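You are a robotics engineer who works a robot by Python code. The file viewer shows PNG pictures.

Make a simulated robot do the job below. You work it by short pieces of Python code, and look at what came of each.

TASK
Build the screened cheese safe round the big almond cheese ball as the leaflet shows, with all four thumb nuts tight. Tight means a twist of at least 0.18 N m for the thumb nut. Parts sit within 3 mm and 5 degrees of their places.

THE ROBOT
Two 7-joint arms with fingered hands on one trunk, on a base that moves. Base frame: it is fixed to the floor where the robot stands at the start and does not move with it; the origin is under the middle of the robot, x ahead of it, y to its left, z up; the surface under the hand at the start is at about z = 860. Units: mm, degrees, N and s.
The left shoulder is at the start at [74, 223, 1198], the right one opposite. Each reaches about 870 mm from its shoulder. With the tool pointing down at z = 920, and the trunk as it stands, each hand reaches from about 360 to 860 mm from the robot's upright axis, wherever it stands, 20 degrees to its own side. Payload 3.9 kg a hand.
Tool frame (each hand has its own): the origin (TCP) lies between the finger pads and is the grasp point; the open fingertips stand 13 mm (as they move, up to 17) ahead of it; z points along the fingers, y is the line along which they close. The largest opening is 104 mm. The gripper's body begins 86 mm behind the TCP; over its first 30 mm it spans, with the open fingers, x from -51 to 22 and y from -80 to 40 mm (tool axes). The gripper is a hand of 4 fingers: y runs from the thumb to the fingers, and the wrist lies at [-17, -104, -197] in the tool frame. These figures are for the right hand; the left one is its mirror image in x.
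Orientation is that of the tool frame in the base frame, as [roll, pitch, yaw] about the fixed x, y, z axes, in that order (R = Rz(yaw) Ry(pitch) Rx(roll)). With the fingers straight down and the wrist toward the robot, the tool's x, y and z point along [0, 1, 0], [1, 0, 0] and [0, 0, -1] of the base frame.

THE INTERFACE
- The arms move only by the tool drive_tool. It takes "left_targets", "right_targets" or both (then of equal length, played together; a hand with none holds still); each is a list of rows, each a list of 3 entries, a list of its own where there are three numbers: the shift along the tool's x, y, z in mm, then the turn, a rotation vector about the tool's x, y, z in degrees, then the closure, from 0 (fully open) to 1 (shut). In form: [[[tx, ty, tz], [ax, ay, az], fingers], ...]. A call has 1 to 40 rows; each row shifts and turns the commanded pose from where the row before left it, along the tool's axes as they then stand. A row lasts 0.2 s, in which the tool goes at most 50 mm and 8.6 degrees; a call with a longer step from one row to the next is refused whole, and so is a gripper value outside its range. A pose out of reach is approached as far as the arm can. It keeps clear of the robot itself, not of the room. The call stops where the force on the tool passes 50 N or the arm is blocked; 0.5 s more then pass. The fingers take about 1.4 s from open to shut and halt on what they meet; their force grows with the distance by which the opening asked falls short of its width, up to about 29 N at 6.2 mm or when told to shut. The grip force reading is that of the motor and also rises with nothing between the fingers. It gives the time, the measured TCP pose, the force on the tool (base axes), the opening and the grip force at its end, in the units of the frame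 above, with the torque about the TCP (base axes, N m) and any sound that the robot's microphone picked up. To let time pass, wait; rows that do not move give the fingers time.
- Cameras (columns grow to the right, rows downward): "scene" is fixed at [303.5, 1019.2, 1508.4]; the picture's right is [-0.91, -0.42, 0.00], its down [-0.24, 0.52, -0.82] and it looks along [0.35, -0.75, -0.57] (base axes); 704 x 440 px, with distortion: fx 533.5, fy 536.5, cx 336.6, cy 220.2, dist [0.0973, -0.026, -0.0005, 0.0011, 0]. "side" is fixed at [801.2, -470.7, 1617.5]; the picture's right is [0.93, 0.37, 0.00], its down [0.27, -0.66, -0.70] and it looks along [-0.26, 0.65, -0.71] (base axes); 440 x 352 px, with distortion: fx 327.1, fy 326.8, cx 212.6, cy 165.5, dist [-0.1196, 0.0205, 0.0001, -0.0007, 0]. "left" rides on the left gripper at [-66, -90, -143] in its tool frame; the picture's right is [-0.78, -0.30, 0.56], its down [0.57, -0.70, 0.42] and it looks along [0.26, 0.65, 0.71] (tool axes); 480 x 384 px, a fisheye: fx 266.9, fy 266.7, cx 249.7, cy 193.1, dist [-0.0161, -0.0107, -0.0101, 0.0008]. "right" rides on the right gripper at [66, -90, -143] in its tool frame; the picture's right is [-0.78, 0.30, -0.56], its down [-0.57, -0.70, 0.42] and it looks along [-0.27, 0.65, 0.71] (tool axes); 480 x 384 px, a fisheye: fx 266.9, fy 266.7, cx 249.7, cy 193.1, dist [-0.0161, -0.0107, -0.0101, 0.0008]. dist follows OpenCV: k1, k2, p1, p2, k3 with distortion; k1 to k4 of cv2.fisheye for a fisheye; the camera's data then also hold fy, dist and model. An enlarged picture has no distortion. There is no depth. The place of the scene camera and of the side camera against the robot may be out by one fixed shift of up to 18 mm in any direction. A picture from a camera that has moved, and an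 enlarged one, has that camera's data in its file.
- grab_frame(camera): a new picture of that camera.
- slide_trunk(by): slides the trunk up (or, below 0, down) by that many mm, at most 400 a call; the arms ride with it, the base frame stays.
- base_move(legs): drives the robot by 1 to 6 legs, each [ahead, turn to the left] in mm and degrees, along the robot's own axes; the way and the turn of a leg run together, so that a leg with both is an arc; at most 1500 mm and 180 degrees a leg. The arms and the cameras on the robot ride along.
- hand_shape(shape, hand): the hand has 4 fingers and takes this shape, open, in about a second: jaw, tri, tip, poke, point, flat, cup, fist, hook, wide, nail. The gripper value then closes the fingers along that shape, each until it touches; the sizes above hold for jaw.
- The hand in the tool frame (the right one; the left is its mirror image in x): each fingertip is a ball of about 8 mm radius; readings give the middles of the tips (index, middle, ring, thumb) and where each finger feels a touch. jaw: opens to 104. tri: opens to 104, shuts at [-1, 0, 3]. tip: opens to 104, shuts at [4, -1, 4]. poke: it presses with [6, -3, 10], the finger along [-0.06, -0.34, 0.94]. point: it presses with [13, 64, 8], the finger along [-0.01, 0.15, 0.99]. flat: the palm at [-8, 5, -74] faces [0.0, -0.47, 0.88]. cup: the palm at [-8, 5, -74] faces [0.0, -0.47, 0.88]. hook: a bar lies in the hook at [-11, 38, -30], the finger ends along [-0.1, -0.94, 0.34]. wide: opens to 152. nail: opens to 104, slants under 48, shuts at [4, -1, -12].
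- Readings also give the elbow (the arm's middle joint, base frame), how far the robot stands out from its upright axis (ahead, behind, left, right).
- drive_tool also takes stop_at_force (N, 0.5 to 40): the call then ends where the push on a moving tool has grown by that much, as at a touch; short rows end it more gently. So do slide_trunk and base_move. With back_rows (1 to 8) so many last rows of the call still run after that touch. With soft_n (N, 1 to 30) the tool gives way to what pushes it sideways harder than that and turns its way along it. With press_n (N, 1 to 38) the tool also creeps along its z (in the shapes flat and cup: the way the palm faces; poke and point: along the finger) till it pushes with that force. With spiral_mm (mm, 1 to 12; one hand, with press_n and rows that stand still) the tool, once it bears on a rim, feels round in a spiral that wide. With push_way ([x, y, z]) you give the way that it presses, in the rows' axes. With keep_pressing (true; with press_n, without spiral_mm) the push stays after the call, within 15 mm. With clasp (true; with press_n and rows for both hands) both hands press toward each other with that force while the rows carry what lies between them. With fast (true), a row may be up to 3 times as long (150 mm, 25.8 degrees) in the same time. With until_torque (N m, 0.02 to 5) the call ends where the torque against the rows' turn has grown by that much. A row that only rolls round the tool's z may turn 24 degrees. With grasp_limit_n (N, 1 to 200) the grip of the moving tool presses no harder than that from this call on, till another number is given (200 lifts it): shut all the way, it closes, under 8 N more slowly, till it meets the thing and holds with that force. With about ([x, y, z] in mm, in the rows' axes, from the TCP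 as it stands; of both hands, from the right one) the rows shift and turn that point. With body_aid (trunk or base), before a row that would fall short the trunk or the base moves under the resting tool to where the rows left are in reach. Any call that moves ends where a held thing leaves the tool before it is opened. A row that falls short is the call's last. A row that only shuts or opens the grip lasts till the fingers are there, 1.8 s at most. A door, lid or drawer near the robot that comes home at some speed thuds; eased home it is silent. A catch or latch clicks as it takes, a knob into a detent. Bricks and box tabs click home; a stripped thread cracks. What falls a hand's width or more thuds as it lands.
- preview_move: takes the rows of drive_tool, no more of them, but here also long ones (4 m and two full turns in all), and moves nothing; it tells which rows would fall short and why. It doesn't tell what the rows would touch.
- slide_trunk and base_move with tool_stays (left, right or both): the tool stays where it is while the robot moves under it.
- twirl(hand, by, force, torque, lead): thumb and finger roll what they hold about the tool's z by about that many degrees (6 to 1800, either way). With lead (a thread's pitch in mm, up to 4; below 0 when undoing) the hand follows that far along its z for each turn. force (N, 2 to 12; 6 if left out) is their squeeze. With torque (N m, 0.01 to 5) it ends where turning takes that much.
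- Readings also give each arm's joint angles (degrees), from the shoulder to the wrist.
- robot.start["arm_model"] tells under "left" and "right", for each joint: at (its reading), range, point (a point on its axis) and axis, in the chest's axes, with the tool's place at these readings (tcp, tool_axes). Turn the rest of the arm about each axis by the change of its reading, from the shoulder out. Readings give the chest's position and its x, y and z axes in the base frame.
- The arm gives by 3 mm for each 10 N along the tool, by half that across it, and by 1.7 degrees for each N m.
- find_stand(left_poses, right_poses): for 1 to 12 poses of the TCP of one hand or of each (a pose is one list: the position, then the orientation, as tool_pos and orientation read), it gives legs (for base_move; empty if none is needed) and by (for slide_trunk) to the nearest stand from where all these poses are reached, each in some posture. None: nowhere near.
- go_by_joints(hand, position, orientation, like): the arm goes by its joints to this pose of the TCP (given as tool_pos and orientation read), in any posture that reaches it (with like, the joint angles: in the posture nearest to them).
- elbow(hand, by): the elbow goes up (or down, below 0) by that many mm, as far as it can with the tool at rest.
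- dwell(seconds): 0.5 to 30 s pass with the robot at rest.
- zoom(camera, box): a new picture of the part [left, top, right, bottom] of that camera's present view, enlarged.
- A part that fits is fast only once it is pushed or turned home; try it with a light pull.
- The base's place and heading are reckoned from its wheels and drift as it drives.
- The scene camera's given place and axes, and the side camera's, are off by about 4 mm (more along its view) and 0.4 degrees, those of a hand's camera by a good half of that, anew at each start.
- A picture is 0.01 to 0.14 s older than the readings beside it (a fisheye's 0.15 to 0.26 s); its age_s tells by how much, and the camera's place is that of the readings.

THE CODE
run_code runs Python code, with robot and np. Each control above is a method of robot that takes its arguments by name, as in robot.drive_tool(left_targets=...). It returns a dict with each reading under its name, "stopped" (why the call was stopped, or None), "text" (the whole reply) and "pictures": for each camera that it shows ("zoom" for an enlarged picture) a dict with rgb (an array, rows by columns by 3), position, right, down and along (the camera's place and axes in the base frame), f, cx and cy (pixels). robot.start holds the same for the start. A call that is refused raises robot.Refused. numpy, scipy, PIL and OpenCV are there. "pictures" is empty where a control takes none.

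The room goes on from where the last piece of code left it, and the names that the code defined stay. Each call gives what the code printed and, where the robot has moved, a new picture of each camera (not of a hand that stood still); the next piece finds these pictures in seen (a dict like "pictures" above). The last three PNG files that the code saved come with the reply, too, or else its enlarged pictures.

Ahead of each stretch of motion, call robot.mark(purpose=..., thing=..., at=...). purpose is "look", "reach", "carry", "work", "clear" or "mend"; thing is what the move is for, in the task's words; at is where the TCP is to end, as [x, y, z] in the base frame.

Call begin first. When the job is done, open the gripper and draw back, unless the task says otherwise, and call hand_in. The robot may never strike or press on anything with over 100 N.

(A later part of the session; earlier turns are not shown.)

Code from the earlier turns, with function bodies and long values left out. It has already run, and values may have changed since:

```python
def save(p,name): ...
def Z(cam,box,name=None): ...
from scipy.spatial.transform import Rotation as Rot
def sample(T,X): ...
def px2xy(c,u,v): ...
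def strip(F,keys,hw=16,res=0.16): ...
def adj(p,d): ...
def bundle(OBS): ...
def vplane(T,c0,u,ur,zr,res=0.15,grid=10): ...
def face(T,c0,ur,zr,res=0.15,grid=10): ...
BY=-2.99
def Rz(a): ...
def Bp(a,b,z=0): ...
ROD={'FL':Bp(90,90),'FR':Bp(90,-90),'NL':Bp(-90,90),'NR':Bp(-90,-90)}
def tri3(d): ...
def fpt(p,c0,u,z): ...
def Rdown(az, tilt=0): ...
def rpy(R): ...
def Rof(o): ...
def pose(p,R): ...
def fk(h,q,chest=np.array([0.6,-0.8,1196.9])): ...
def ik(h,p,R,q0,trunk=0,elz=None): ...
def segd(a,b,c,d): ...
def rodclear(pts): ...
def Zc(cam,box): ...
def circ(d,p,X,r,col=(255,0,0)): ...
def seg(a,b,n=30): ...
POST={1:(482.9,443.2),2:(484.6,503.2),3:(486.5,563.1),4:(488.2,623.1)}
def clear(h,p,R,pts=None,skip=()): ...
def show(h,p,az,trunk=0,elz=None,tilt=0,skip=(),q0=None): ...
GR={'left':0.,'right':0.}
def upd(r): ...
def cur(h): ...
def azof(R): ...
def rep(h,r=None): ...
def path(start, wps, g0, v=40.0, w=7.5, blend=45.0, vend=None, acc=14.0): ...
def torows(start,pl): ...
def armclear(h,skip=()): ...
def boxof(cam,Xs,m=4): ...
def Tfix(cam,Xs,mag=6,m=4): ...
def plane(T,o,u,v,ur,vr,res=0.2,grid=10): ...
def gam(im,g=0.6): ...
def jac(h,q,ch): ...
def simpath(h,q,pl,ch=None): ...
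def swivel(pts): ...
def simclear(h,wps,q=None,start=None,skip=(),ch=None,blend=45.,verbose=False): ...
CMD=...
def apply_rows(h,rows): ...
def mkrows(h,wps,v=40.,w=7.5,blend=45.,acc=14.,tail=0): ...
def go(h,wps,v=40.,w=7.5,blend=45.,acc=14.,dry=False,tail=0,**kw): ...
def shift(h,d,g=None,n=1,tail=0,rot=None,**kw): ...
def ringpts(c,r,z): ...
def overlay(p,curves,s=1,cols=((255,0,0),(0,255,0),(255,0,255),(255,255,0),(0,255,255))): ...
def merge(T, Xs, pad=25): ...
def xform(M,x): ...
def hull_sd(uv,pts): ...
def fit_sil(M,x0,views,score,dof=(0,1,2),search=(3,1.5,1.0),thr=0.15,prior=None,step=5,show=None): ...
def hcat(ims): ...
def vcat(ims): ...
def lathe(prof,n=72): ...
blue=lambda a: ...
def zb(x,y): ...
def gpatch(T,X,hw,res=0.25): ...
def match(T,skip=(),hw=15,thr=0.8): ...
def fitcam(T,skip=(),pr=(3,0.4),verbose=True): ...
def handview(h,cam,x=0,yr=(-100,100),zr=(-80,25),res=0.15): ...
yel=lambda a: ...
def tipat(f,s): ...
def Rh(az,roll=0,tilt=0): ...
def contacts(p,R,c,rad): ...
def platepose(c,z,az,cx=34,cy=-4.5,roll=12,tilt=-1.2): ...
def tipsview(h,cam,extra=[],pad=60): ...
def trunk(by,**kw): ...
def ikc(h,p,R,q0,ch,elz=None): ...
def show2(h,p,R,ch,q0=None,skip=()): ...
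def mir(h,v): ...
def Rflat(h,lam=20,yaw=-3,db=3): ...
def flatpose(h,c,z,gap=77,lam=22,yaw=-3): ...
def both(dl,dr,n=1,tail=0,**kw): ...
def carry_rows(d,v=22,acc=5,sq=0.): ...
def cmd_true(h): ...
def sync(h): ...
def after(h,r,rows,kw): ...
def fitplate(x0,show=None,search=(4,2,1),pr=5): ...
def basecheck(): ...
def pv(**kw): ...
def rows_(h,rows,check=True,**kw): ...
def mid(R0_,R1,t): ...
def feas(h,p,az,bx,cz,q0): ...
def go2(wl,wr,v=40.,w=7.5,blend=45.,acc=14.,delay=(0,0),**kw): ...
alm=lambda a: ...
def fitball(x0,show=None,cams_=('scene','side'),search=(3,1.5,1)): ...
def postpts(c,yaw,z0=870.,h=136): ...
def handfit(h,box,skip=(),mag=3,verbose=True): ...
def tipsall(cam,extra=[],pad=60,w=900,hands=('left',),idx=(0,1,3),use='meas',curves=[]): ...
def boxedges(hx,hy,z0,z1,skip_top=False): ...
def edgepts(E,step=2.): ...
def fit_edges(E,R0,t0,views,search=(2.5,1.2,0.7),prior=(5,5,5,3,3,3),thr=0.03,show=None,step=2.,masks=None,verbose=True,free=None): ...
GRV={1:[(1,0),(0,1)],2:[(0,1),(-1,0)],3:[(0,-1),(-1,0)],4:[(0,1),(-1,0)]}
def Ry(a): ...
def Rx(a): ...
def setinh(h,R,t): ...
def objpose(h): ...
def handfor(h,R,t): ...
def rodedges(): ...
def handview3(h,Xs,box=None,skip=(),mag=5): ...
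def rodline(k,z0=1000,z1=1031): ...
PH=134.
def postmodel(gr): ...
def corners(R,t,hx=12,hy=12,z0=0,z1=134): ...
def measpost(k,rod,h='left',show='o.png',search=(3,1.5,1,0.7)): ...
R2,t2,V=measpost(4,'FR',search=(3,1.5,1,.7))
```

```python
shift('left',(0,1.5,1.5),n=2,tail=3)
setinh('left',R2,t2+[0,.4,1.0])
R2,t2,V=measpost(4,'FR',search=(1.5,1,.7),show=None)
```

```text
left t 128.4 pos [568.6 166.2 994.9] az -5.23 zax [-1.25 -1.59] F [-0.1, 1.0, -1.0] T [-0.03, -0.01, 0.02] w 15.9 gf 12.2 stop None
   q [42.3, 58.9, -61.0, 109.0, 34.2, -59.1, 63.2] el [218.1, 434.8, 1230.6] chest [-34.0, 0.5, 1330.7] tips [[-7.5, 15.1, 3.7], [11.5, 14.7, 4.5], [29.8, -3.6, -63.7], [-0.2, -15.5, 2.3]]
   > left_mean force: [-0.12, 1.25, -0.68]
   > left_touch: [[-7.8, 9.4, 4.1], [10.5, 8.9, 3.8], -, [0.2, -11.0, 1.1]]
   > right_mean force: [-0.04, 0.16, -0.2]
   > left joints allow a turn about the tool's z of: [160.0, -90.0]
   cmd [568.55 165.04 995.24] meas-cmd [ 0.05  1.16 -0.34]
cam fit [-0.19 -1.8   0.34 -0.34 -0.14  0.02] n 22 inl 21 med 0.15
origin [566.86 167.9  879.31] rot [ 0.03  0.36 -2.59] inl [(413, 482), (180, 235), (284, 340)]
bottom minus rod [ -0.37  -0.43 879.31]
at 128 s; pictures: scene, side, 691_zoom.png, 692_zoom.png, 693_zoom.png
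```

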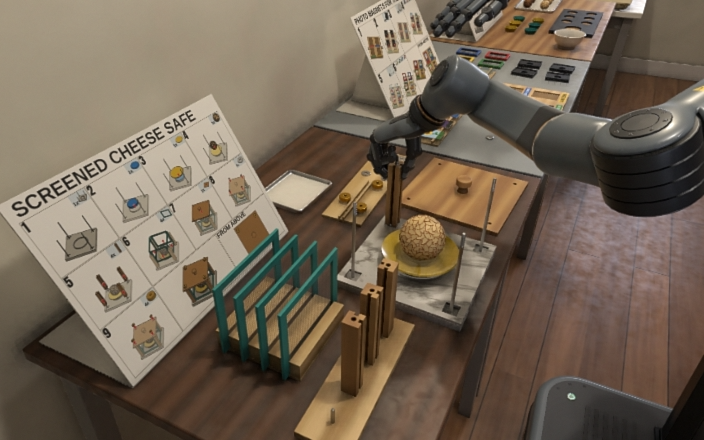

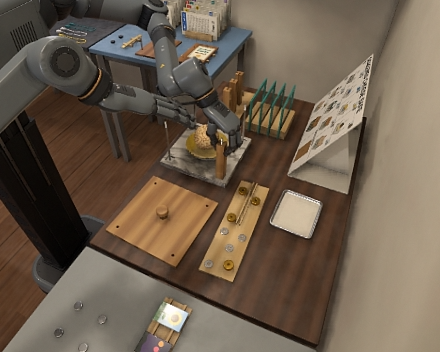

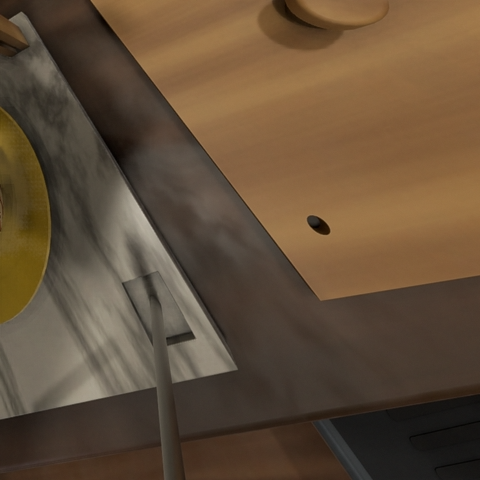

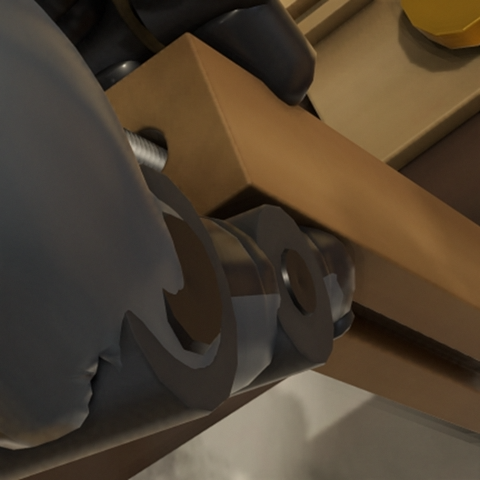

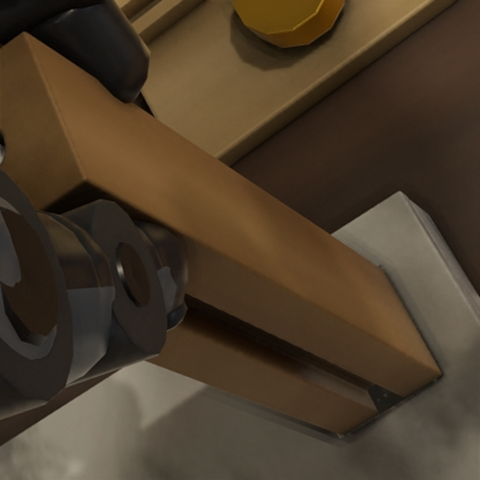

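```python
p,R=CMD['left']
rows=torows(CMD['left'],[(p+[0,1.0,-0.5],R,1),(p+[0,1.3,-2.5],R,1),(p+[0,1.3,-5],R,1),(p+[0,1.3,-7.5],R,1),(p+[0,1.3,-7.5],R,1)])
r=rows_('left',rows,stop_at_force=4)
setinh('left',R2,np.r_[ROD['FR'][:2],max(874,objpose('left')[1][2])])
R2,t2,V=measpost(4,'FR',search=(3,1.5,1,.7))
```

```text
resync; cmd was [568.55 166.34 987.74]
left t 129.8 pos [569.1 165.9 993.5] az -5.13 zax [-1.22 -1.3 ] F [-0.5, 0.0, 0.3] T [0.0, 0.0, -0.02] w 15.9 gf 11.5 stop stopped in row 4 (left hand): the force on the tool changed by as much as was asked; the commanded pose now lies on the row's line, as far along as the tool got
   q [42.1, 58.8, -61.0, 108.9, 34.1, -58.9, 63.1] el [218.1, 434.8, 1230.6] chest [-34.4, 0.1, 1330.7] tips [[-7.5, 15.1, 3.7], [11.5, 14.7, 4.5], [29.8, -3.6, -63.7], [-0.7, -16.1, 1.9]]
   > left_touch: [[-7.5, 9.0, 3.5], [10.5, 7.8, 3.7], -, [-0.1, -12.1, 0.8]]
   > left joints allow a turn about the tool's z of: [160.0, -90.0]
   > stopped in row 4 (left hand): the force on the tool changed by as much as was asked; the commanded pose now lies on the row's line, as far along as the tool got
   cmd [568.71 166.15 993.13] meas-cmd [ 0.39 -0.25  0.37]
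cam fit [ 0.81 -1.36  1.33 -0.22 -0.01 -0.03] n 23 inl 21 med 0.12
origin [566.88 169.02 878.62] rot [ 0.47  0.34 -1.99] inl [(416, 482), (188, 230), (262, 341)]
bottom minus rod [ -0.35   0.69 878.62]
at 130 s; pictures: scene, side, o.png
```

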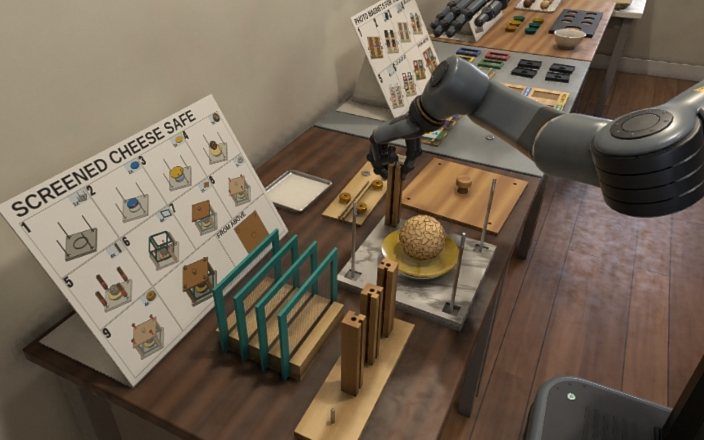

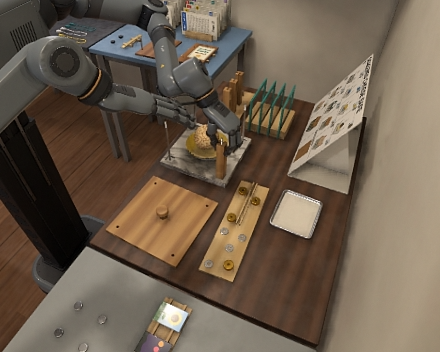

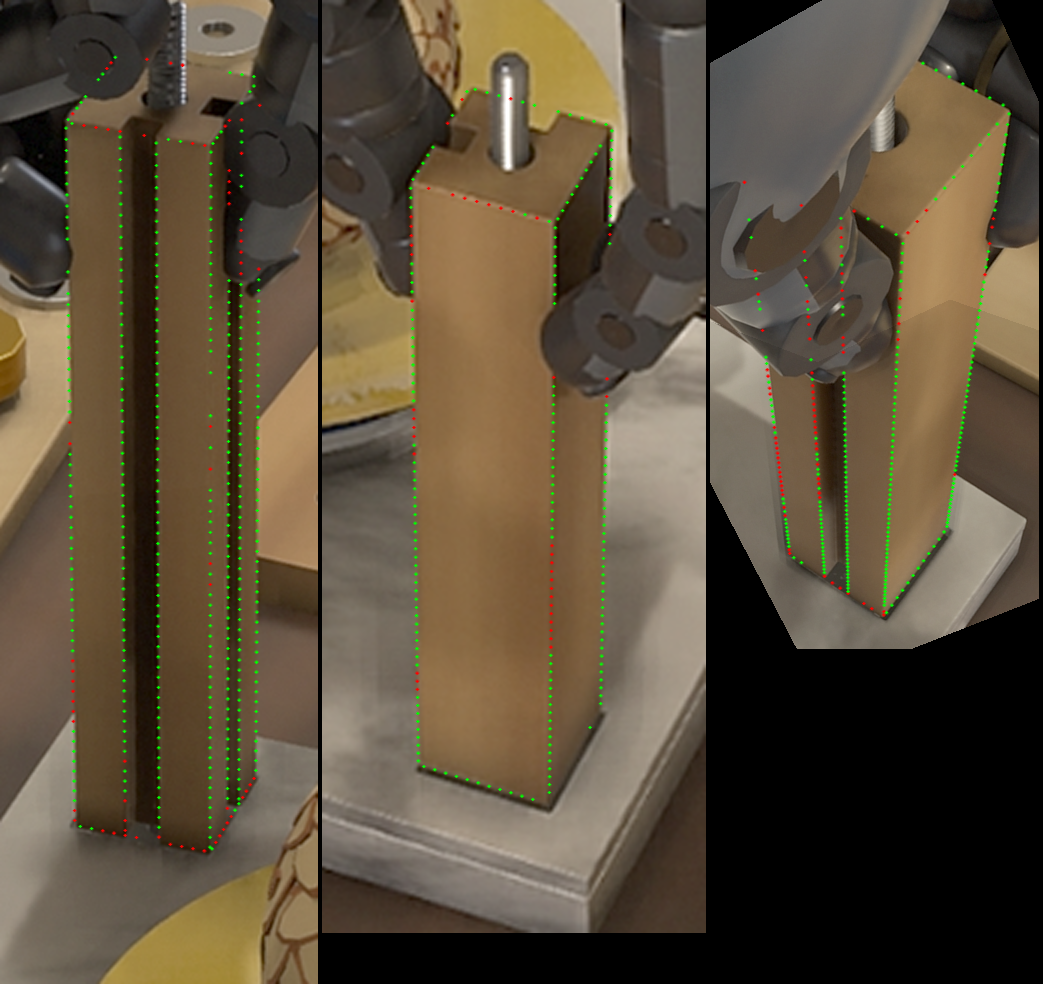

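```python
def look(cam,c,hw=22,s=4,curves=[],g=.6):
    c=np.array(c,float); Xs=[c+[a,b,z] for a in(-hw,hw) for b in(-hw,hw) for z in(-6,10)]
    v=merge(Tfix(cam,Xs),Xs,2); v['rgb']=gam(v['rgb'],g); return overlay(v,curves,s)
sq=lambda c,h,z:np.vstack([seg(Rz(BY)@[a*h,b*h,0]+np.r_[c[:2],z],Rz(BY)@[-b*h,a*h,0]+np.r_[c[:2],z],40) for a,b in((1,1),(-1,1),(-1,-1),(1,-1))])
save(vcat([hcat([look('scene',ROD['FR']+[0,0,878],16,4),look('side',ROD['FR']+[0,0,878],16,5)]),hcat([look('scene',np.r_[POST[4],875],16,2),look('scene',ROD['FL']+[0,0,878],16,3,[sq(ROD['FL'],12.7,877.7)]),look('scene',np.r_[POST[3],872],16,2)])]),'o.png')
Z('left',[290,255,335,300],'z1.png')
```

```text
at 130 s; pictures: o.png, z1.png
```

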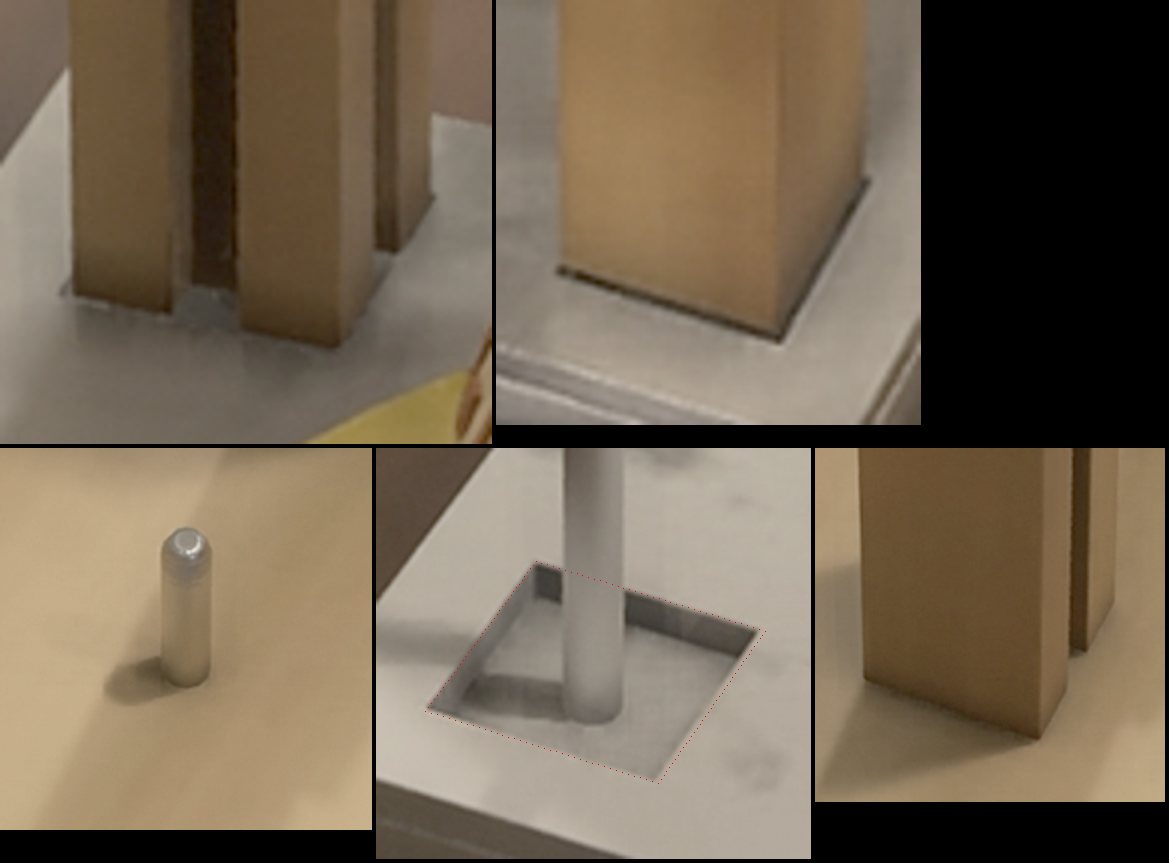

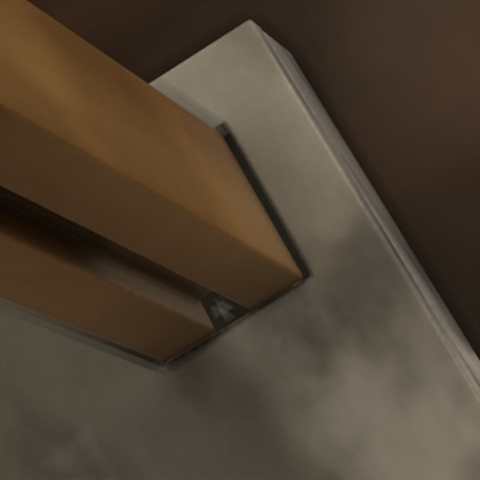

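```python
p,R=CMD['left']; z0=cur('left')[0][2]
pl=[(p+[0,-0.1*i,0],Rx(-0.5*i)@Rz(-min(i,3)/3*1.0)@R,1) for i in range(1,8)]+[(p+[0,-0.7,0],Rx(a)@Rz(-1.0)@R,1) for a in(-3.5,-2,-1,-1)]
r=rows_('left',torows(CMD['left'],pl),press_n=1.5)
setinh('left',Rz(BY),np.r_[ROD['FR'][:2],878.6+cur('left')[0][2]-z0])
R2,t2,V=measpost(4,'FR',search=(3,1.5,1,.7))
```

```text
resync; cmd was [568.71 165.45 993.13]
left t 132.5 pos [567.9 166.8 995.1] az -6.34 zax [-1.17 -2.39] F [0.1, -1.1, 0.6] T [-0.03, -0.01, 0.0] w 14.7 gf 10.1 stop None
   q [41.6, 59.5, -60.4, 109.1, 35.2, -57.2, 61.8] el [214.0, 436.2, 1231.4] chest [-34.3, 0.0, 1330.7] tips [[-7.5, 15.1, 3.7], [11.1, 14.8, 4.4], [29.8, -3.6, -63.7], [-0.1, -15.5, 3.0]]
   > left_touch: [[-8.2, 9.0, 4.4], [11.2, 9.3, 3.6], -, [0.9, -9.8, 1.5]]
   > left joints allow a turn about the tool's z of: [200.0, -90.0]
   cmd [568.89 165.71 992.78] meas-cmd [-0.99  1.09  2.32]
cam fit [ 0.47 -0.14  0.3  -0.32 -0.15 -0.12] n 25 inl 23 med 0.14
origin [566.86 168.9  878.57] rot [-0.01  0.09 -4.94] inl [(414, 500), (180, 234), (257, 345)]
bottom minus rod [ -0.37   0.58 878.57]
at 132 s; pictures: scene, side, o.png
```

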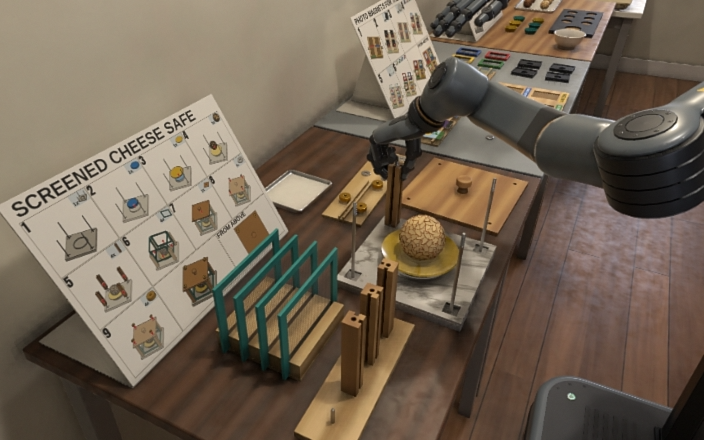

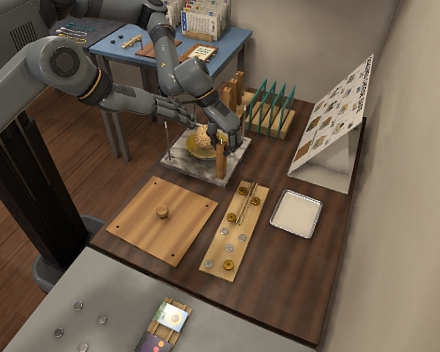

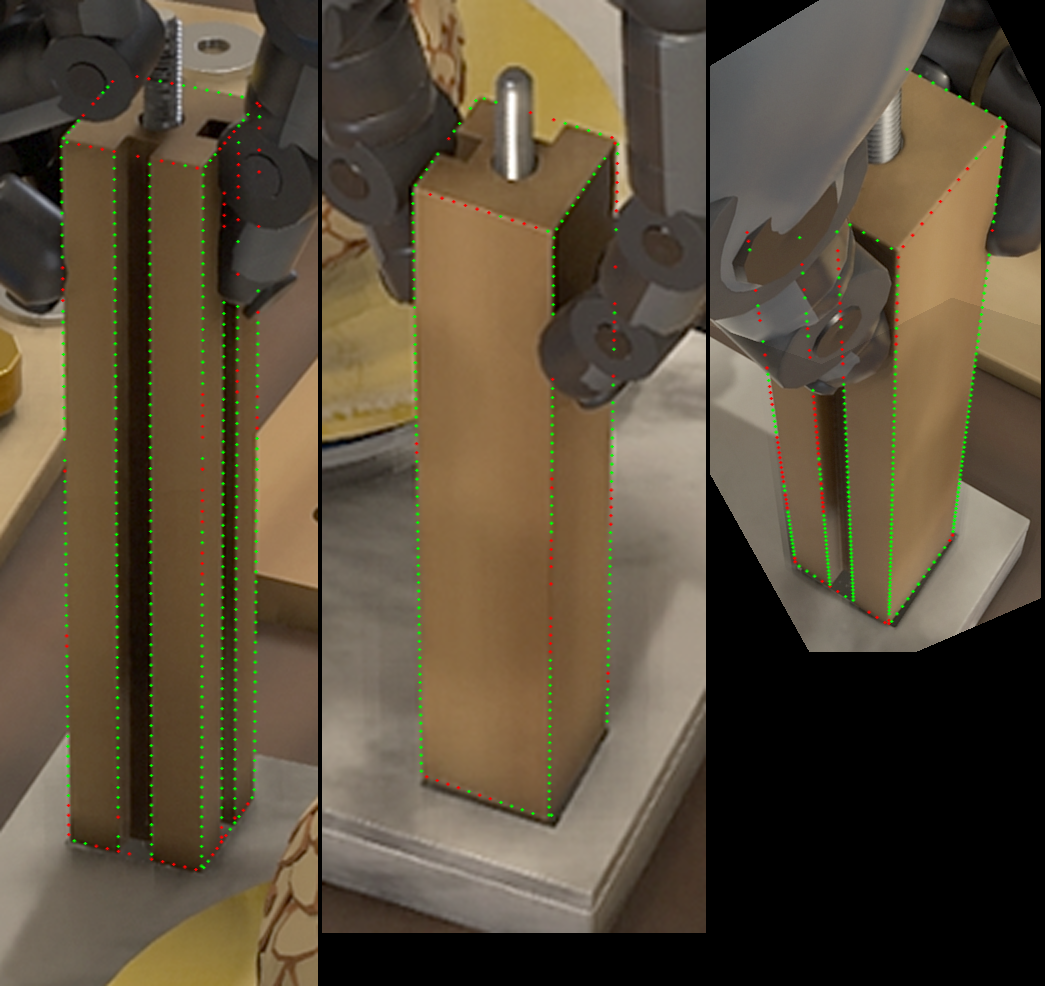

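```python
import inspect
rep('left')
c=np.r_[ROD['FR'][:2],880]
a=look('scene',c,hw=26,s=3); b=look('side',c,hw=26,s=3)
save(hcat([a,b]),'foot.png')
c=np.r_[ROD['FL'][:2],880]
a=look('scene',c,hw=26,s=3); b=look('side',c,hw=26,s=3)
save(hcat([a,b]),'footFL.png')
save(hcat([robot.grab_frame(camera='scene')['pictures']['scene']['rgb'],robot.grab_frame(camera='side')['pictures']['side']['rgb'],robot.grab_frame(camera='left')['pictures']['left']['rgb']]),'all.png')
print(ROD, PH, GRV)
```

```text
left t 132.5 pos [567.9 166.8 995.1] az -6.34 zax [-1.17 -2.39] F [0.1, -1.1, 0.6] T [-0.03, -0.01, 0.0] w 14.7 gf 10.1 stop None
   q [41.6, 59.5, -60.4, 109.1, 35.2, -57.2, 61.8] el [214.0, 436.2, 1231.4] chest [-34.3, 0.0, 1330.7] tips [[-7.5, 15.1, 3.7], [11.1, 14.8, 4.4], [29.8, -3.6, -63.7], [-0.1, -15.5, 3.0]]
   > left_touch: [[-8.2, 9.0, 4.4], [11.2, 9.3, 3.6], -, [0.9, -9.8, 1.5]]
   > left joints allow a turn about the tool's z of: [200.0, -90.0]
{'FL': array([576.62, 348.08,   0.  ]), 'FR': array([567.23, 168.33,   0.  ]), 'NL': array([396.87, 357.47,   0.  ]), 'NR': array([387.48, 177.72,   0.  ])} 134.0 {1: [(1, 0), (0, 1)], 2: [(0, 1), (-1, 0)], 3: [(0, -1), (-1, 0)], 4: [(0, 1), (-1, 0)]}
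at 132 s; pictures: foot.png, footFL.png, all.png
```

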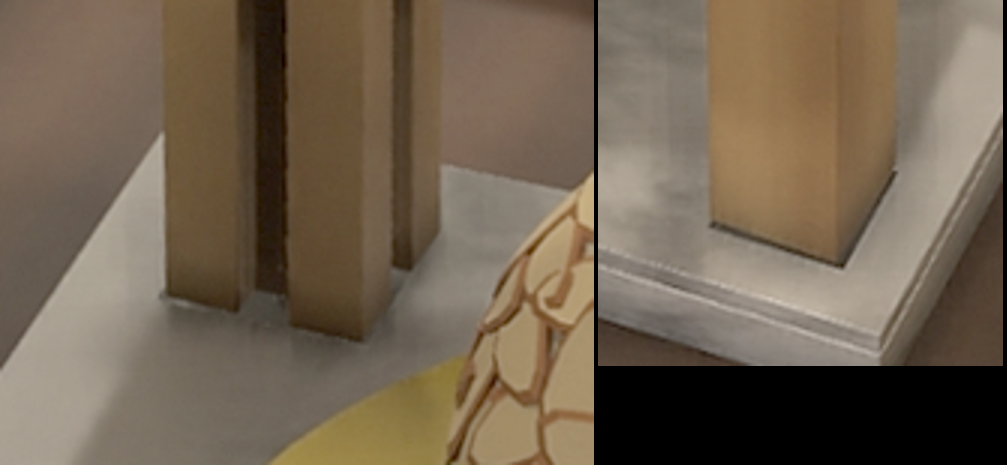

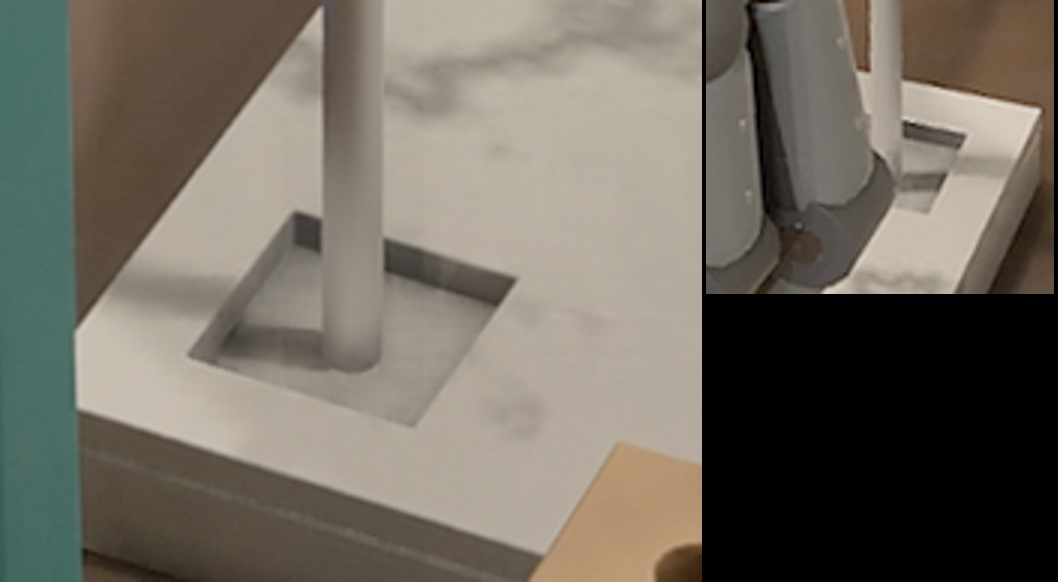

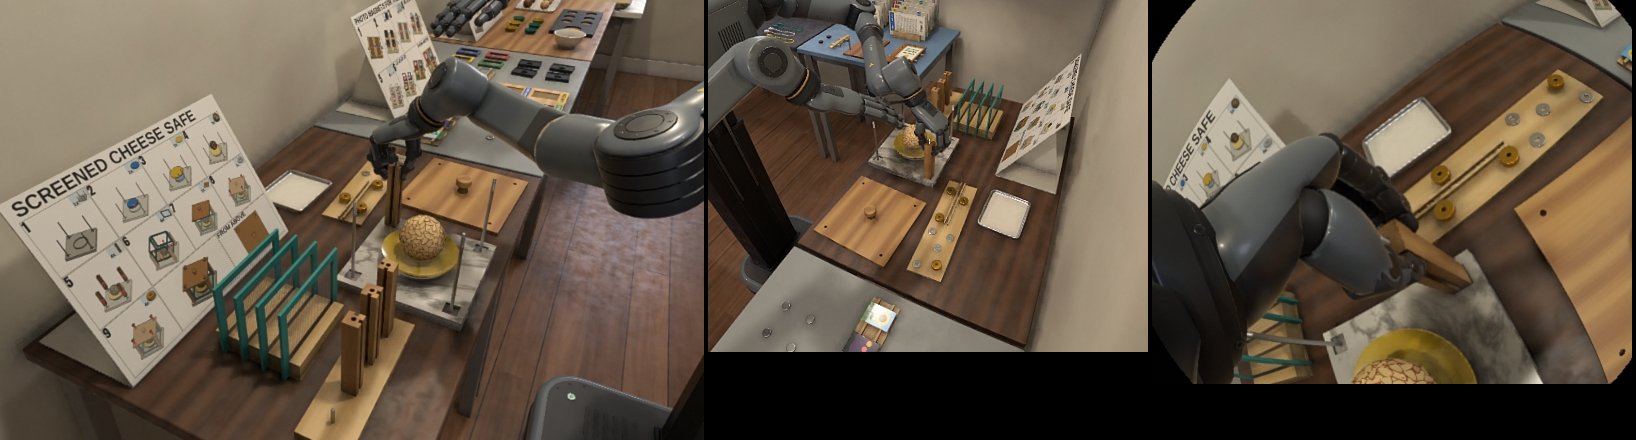

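```python
a=Z('scene',[70,270,160,340]); b=Z('scene',[125,215,215,300])
save(hcat([a['rgb'],b['rgb']]),'leaf5.png')
a=look('scene',[486.5,563.1,872],hw=22,s=2); b=look('scene',[488.3,623,876],hw=22,s=2)
save(hcat([a,b]),'rackfoot.png')
```

```text
at 132 s; pictures: leaf5.png, rackfoot.png
```

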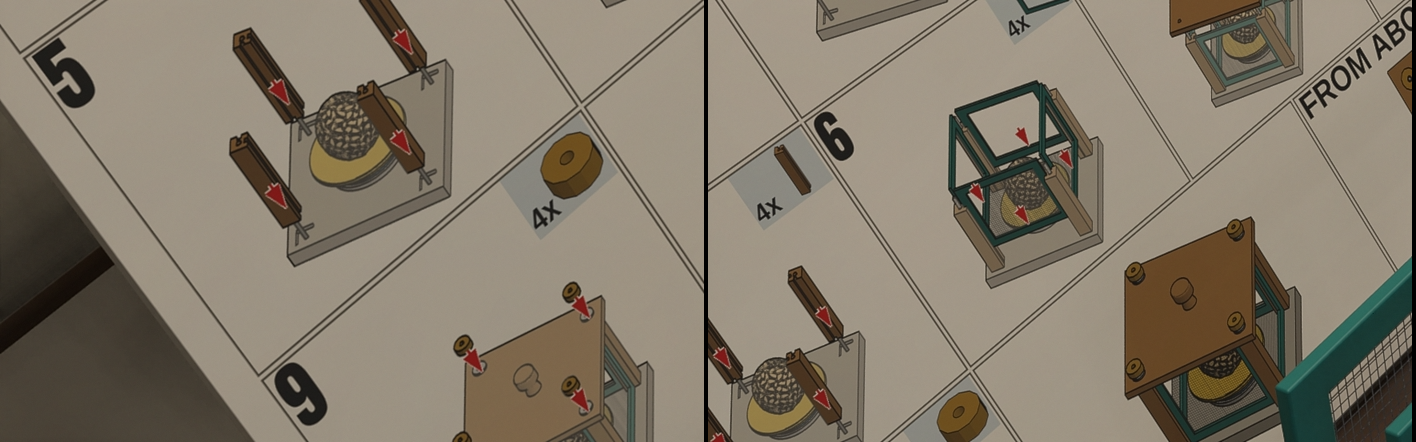

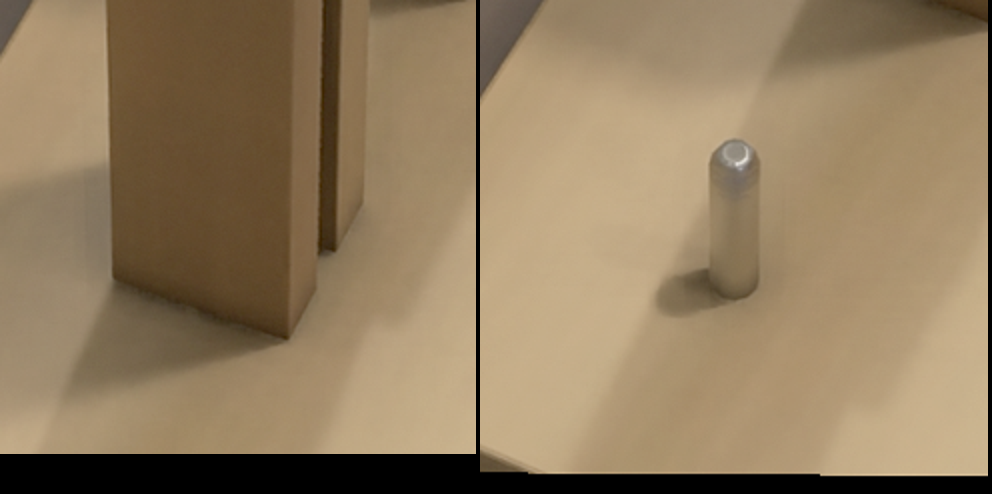

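```python
robot.mark(purpose='work',thing='post on its rod, into the recess',at=[569,162,989])
shift('left',[0.4,-3.2,0],n=5,rot=[0,0,2.2],tail=2)
R,t,V=measpost(4,'FR')
print('top minus rod',t+R[:,2]*134-ROD['FR'])
```

```text
left t 134.0 pos [569.8 163.1 995. ] az -4.14 zax [-1.07 -2.33] F [0.9, 2.9, 1.1] T [0.02, -0.05, -0.02] w 14.7 gf 12.3 stop None
   q [41.4, 58.5, -60.3, 109.1, 33.5, -59.2, 64.4] el [215.3, 435.6, 1227.6] chest [-34.1, 0.6, 1330.7] tips [[-7.5, 15.1, 3.7], [11.1, 14.8, 4.4], [29.8, -3.6, -63.7], [0.9, -15.9, 3.5]]
   > left_mean force: [0.07, 2.98, 1.06]
   > left_touch: [[-8.0, 8.8, 3.7], [10.7, 9.1, 4.2], -, [1.0, -11.3, 1.2]]
   > right_mean force: [0.46, -0.1, 0.16]
   > left joints allow a turn about the tool's z of: [160.0, -80.0]
   cmd [569.29 162.51 992.78] meas-cmd [0.51 0.59 2.22]
cam fit [-0.35 -0.91  1.47 -0.28 -0.12 -0.08] n 22 inl 20 med 0.16
origin [566.83 168.81 878.67] rot [ 0.44  0.35 -3.85] inl [(408, 488), (167, 229), (278, 335)]
bottom minus rod [ -0.4    0.48 878.67]
top minus rod [   0.34   -0.6  1012.66]
at 134 s; pictures: scene, side, o.png
```

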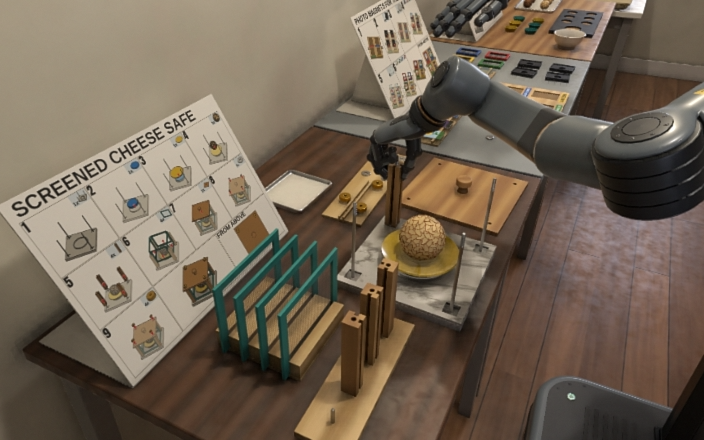

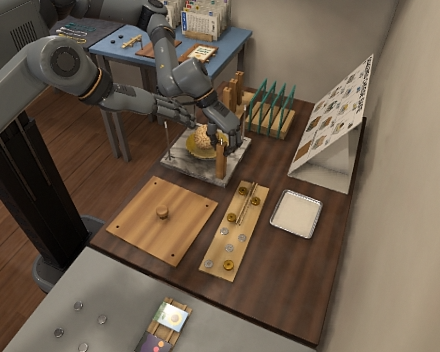

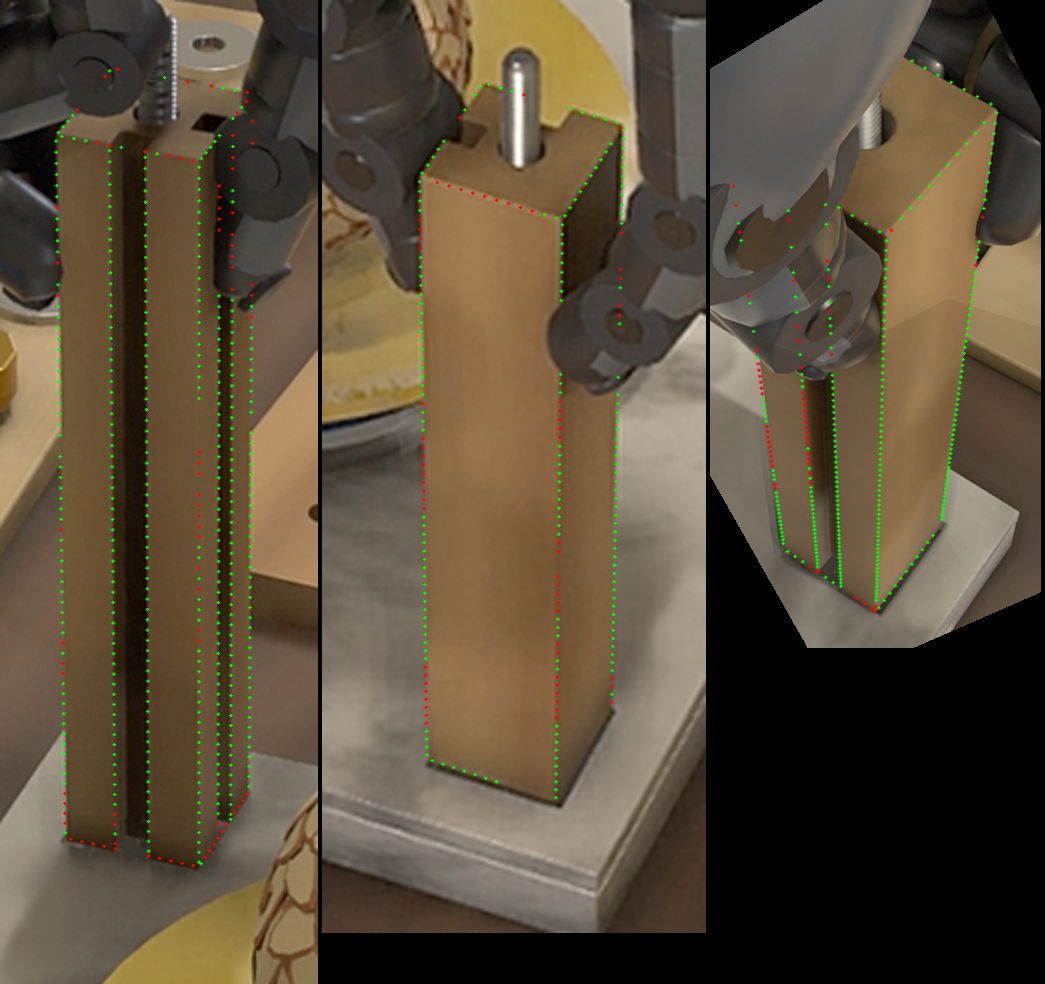

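```python
def wig(h,steps,g=None,tail=1,**kw):
    # steps: list of (dpos world, drot world deg) increments
    p,R=CMD[h]; g=GR[h] if g is None else g; pl=[]
    for d,r in steps:
        p=p+np.array(d,float); R=Rot.from_rotvec(np.radians(r)).as_matrix()@R; pl.append((p,R,g))
    return rows_(h,torows(CMD[h],pl)+[[[0,0,0],[0,0,0],g]]*tail,**kw)
wig('left',[([0.7,0,0],[0,0,2]),([0.7,0,0],[0,0,2]),([0,0,0],[0,0,-2.5]),([0,0,0],[0,0,-2.5]),([0,0,-0.3],[0,0,2.]),([0,0,-0.3],[0,0,2.]),([0,0,0],[0,0,-1.5])],tail=2)
R,t,V=measpost(4,'FR')
print('top minus rod',t+R[:,2]*134-ROD['FR'])
```

```text
left t 135.9 pos [570.2 163.1 994.6] az -2.44 zax [-1.1  -2.36] F [-2.7, 2.6, 1.2] T [0.0, 0.02, -0.01] w 16.0 gf 11.6 stop None
   q [41.2, 57.7, -60.0, 108.7, 32.8, -60.5, 65.5] el [216.4, 432.8, 1225.4] chest [-36.2, 0.1, 1330.1] tips [[-7.5, 15.1, 3.7], [11.1, 14.8, 4.4], [29.8, -3.6, -63.7], [-1.0, -18.5, 3.4]]
   > left_mean force: [-2.72, 2.69, 1.66]
   > left_touch: [[-8.0, 8.8, 4.6], [10.7, 8.5, 3.7], -, [-0.3, -15.2, 3.3]]
   > right_mean force: [-0.14, -0.28, 0.14]
   > left joints allow a turn about the tool's z of: [160.0, -80.0]
   cmd [570.69 162.51 992.18] meas-cmd [-0.49  0.59  2.42]
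cam fit [ 0.63 -0.44  0.87 -0.31 -0.13  0.21] n 25 inl 23 med 0.15
origin [567.01 168.33 878.45] rot [ 0.19  0.3  -0.97] inl [(441, 497), (173, 228), (268, 340)]
bottom minus rod [ -0.22  -0.   878.45]
top minus rod [   0.47   -0.47 1012.45]
at 136 s; pictures: scene, side, o.png
```

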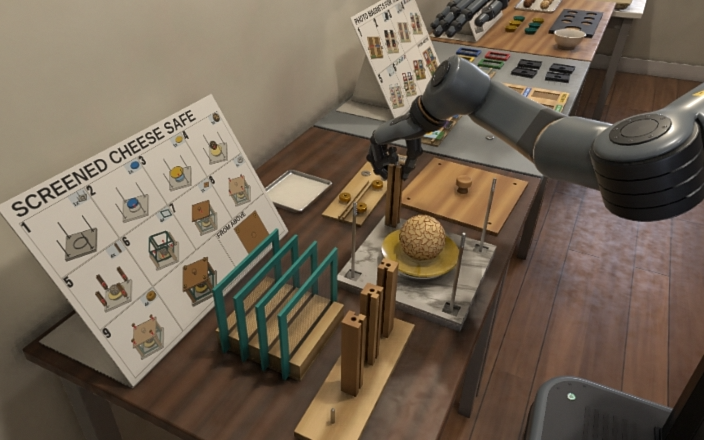

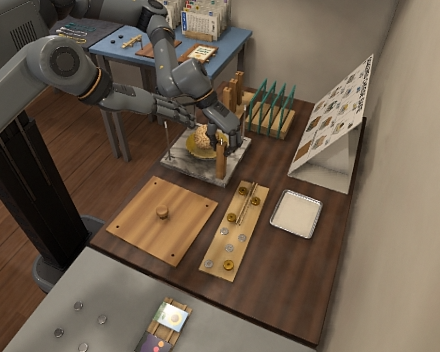

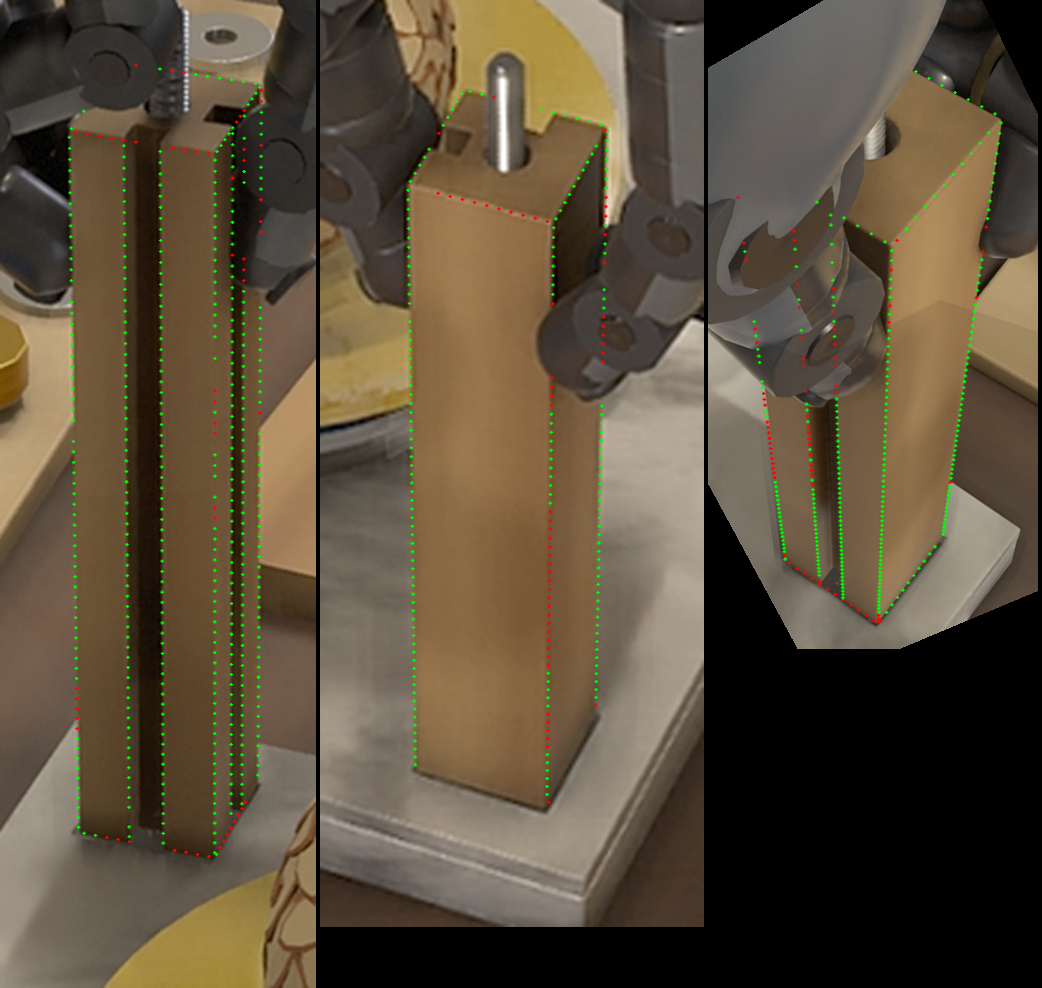

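```python
wig('left',[([-0.5,0.4,-0.2],[0,0,-0.8])]*3+[([0,0.2,-1.0],[0,0,0])]*5,tail=2,stop_at_force=7)
R,t,V=measpost(4,'FR',search=(5,3,1.5,1,0.7))
print('top minus rod',t+R[:,2]*134-ROD['FR'])
```

```text
left t 138.1 pos [568.3 163.5 991.5] az -4.53 zax [-0.79 -2.34] F [-0.8, 0.2, 6.8] T [0.02, 0.02, 0.05] w 16.9 gf 12.0 stop None
   q [40.8, 58.3, -60.0, 108.7, 33.3, -58.4, 63.6] el [214.2, 436.4, 1225.8] chest [-36.5, 0.5, 1330.6] tips [[-7.5, 15.1, 3.7], [11.1, 14.8, 4.4], [29.8, -3.6, -63.7], [-1.1, -17.2, 3.2]]
   > left_mean force: [-1.61, 1.28, 7.21]
   > left_touch: [[-8.5, 9.9, 3.6], [11.0, 9.1, 3.9], -, [-0.2, -14.0, 3.1]]
   > right_mean force: [-0.07, 0.29, 0.18]
   > left joints allow a turn about the tool's z of: [150.0, -100.0]
   cmd [569.19 164.71 986.58] meas-cmd [-0.89 -1.21  4.92]
cam fit [-0.24 -0.13  1.09 -0.38 -0.1   0.  ] n 23 inl 23 med 0.15
origin [566.95 168.1  878.55] rot [ 0.1   0.33 -2.06] inl [(439, 500), (177, 227), (249, 334)]
bottom minus rod [ -0.28  -0.23 878.55]
top minus rod [   0.47   -0.5  1012.54]
at 138 s; pictures: scene, side, o.png
```

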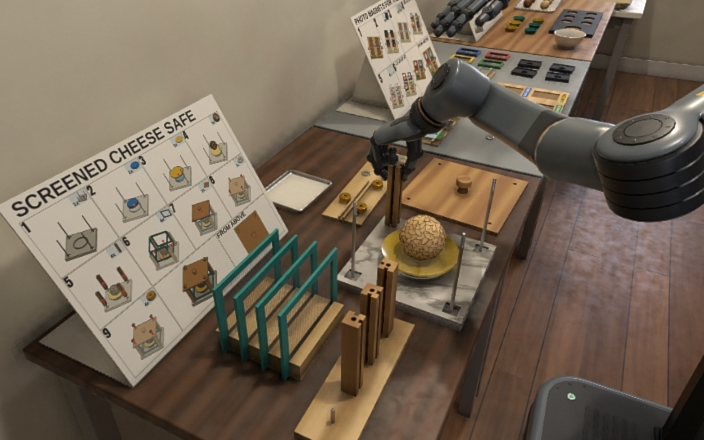

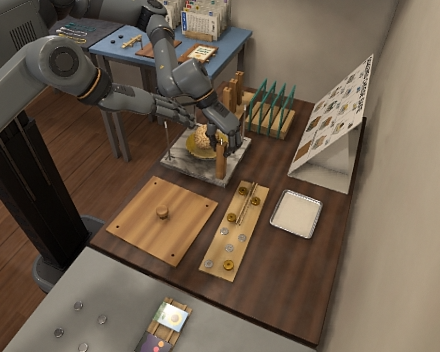

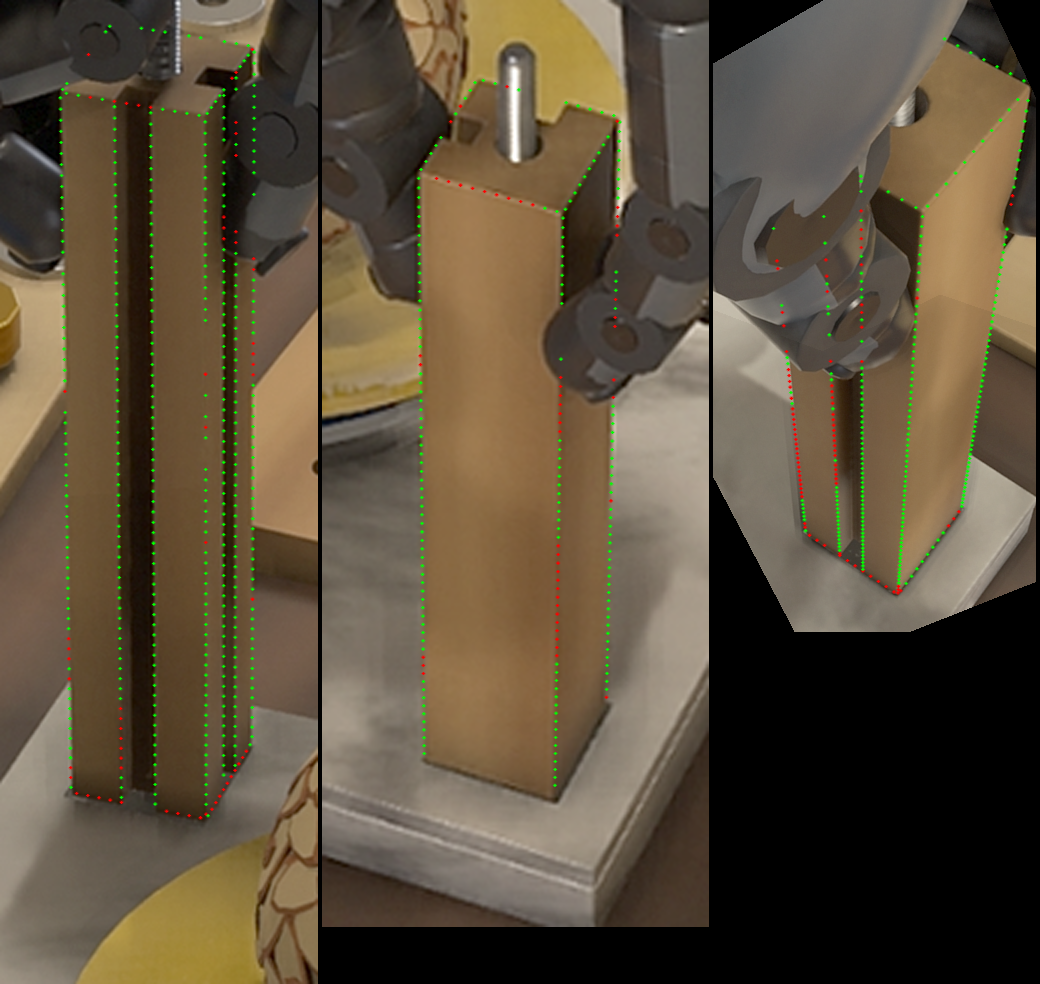

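```python
def sq(c,hw,z,yaw=BY,n=60):
    cs=np.array([[-1,-1],[1,-1],[1,1],[-1,1],[-1,-1]])*hw
    pts=np.vstack([np.linspace(cs[i],cs[i+1],n) for i in range(4)])
    return np.c_[pts,np.zeros(len(pts))]@Rz(yaw).T+[c[0],c[1],z]
c=np.r_[ROD['FR'][:2],880]
a=look('scene',c,hw=16,s=5,g=.5); b=look('side',c,hw=16,s=7,g=.5)
Xs=np.array([c+[i,j,k] for i in(-16,16) for j in (-16,16) for k in(-4,6)])
v=handview3('left',Xs,mag=6)[0]; v['rgb']=gam(v['rgb'],.6)
hv=overlay(v,[],4)
print(a.shape,b.shape,hv.shape)
save(hcat([a,b]),'foot.png'); save(hv,'foot2.png')
c=np.r_[ROD['FL'][:2],878]
a=look('scene',c,hw=16,s=5,g=.6,curves=[sq(c,12.5,877.9),sq(c,12.5,873.9)])
c=np.r_[ROD['NL'][:2],878]
b=look('scene',c,hw=16,s=5,g=.6,curves=[sq(c,12.5,877.9),sq(c,12.5,873.9)])
save(hcat([a,b]),'rec.png')
```

```text
cam fit [-0.3  -0.11  1.08 -0.39 -0.11  0.01] n 24 inl 24 med 0.15
(555, 625, 3) (595, 595, 3) (1148, 1156, 3)
at 138 s; pictures: foot.png, foot2.png, rec.png
```

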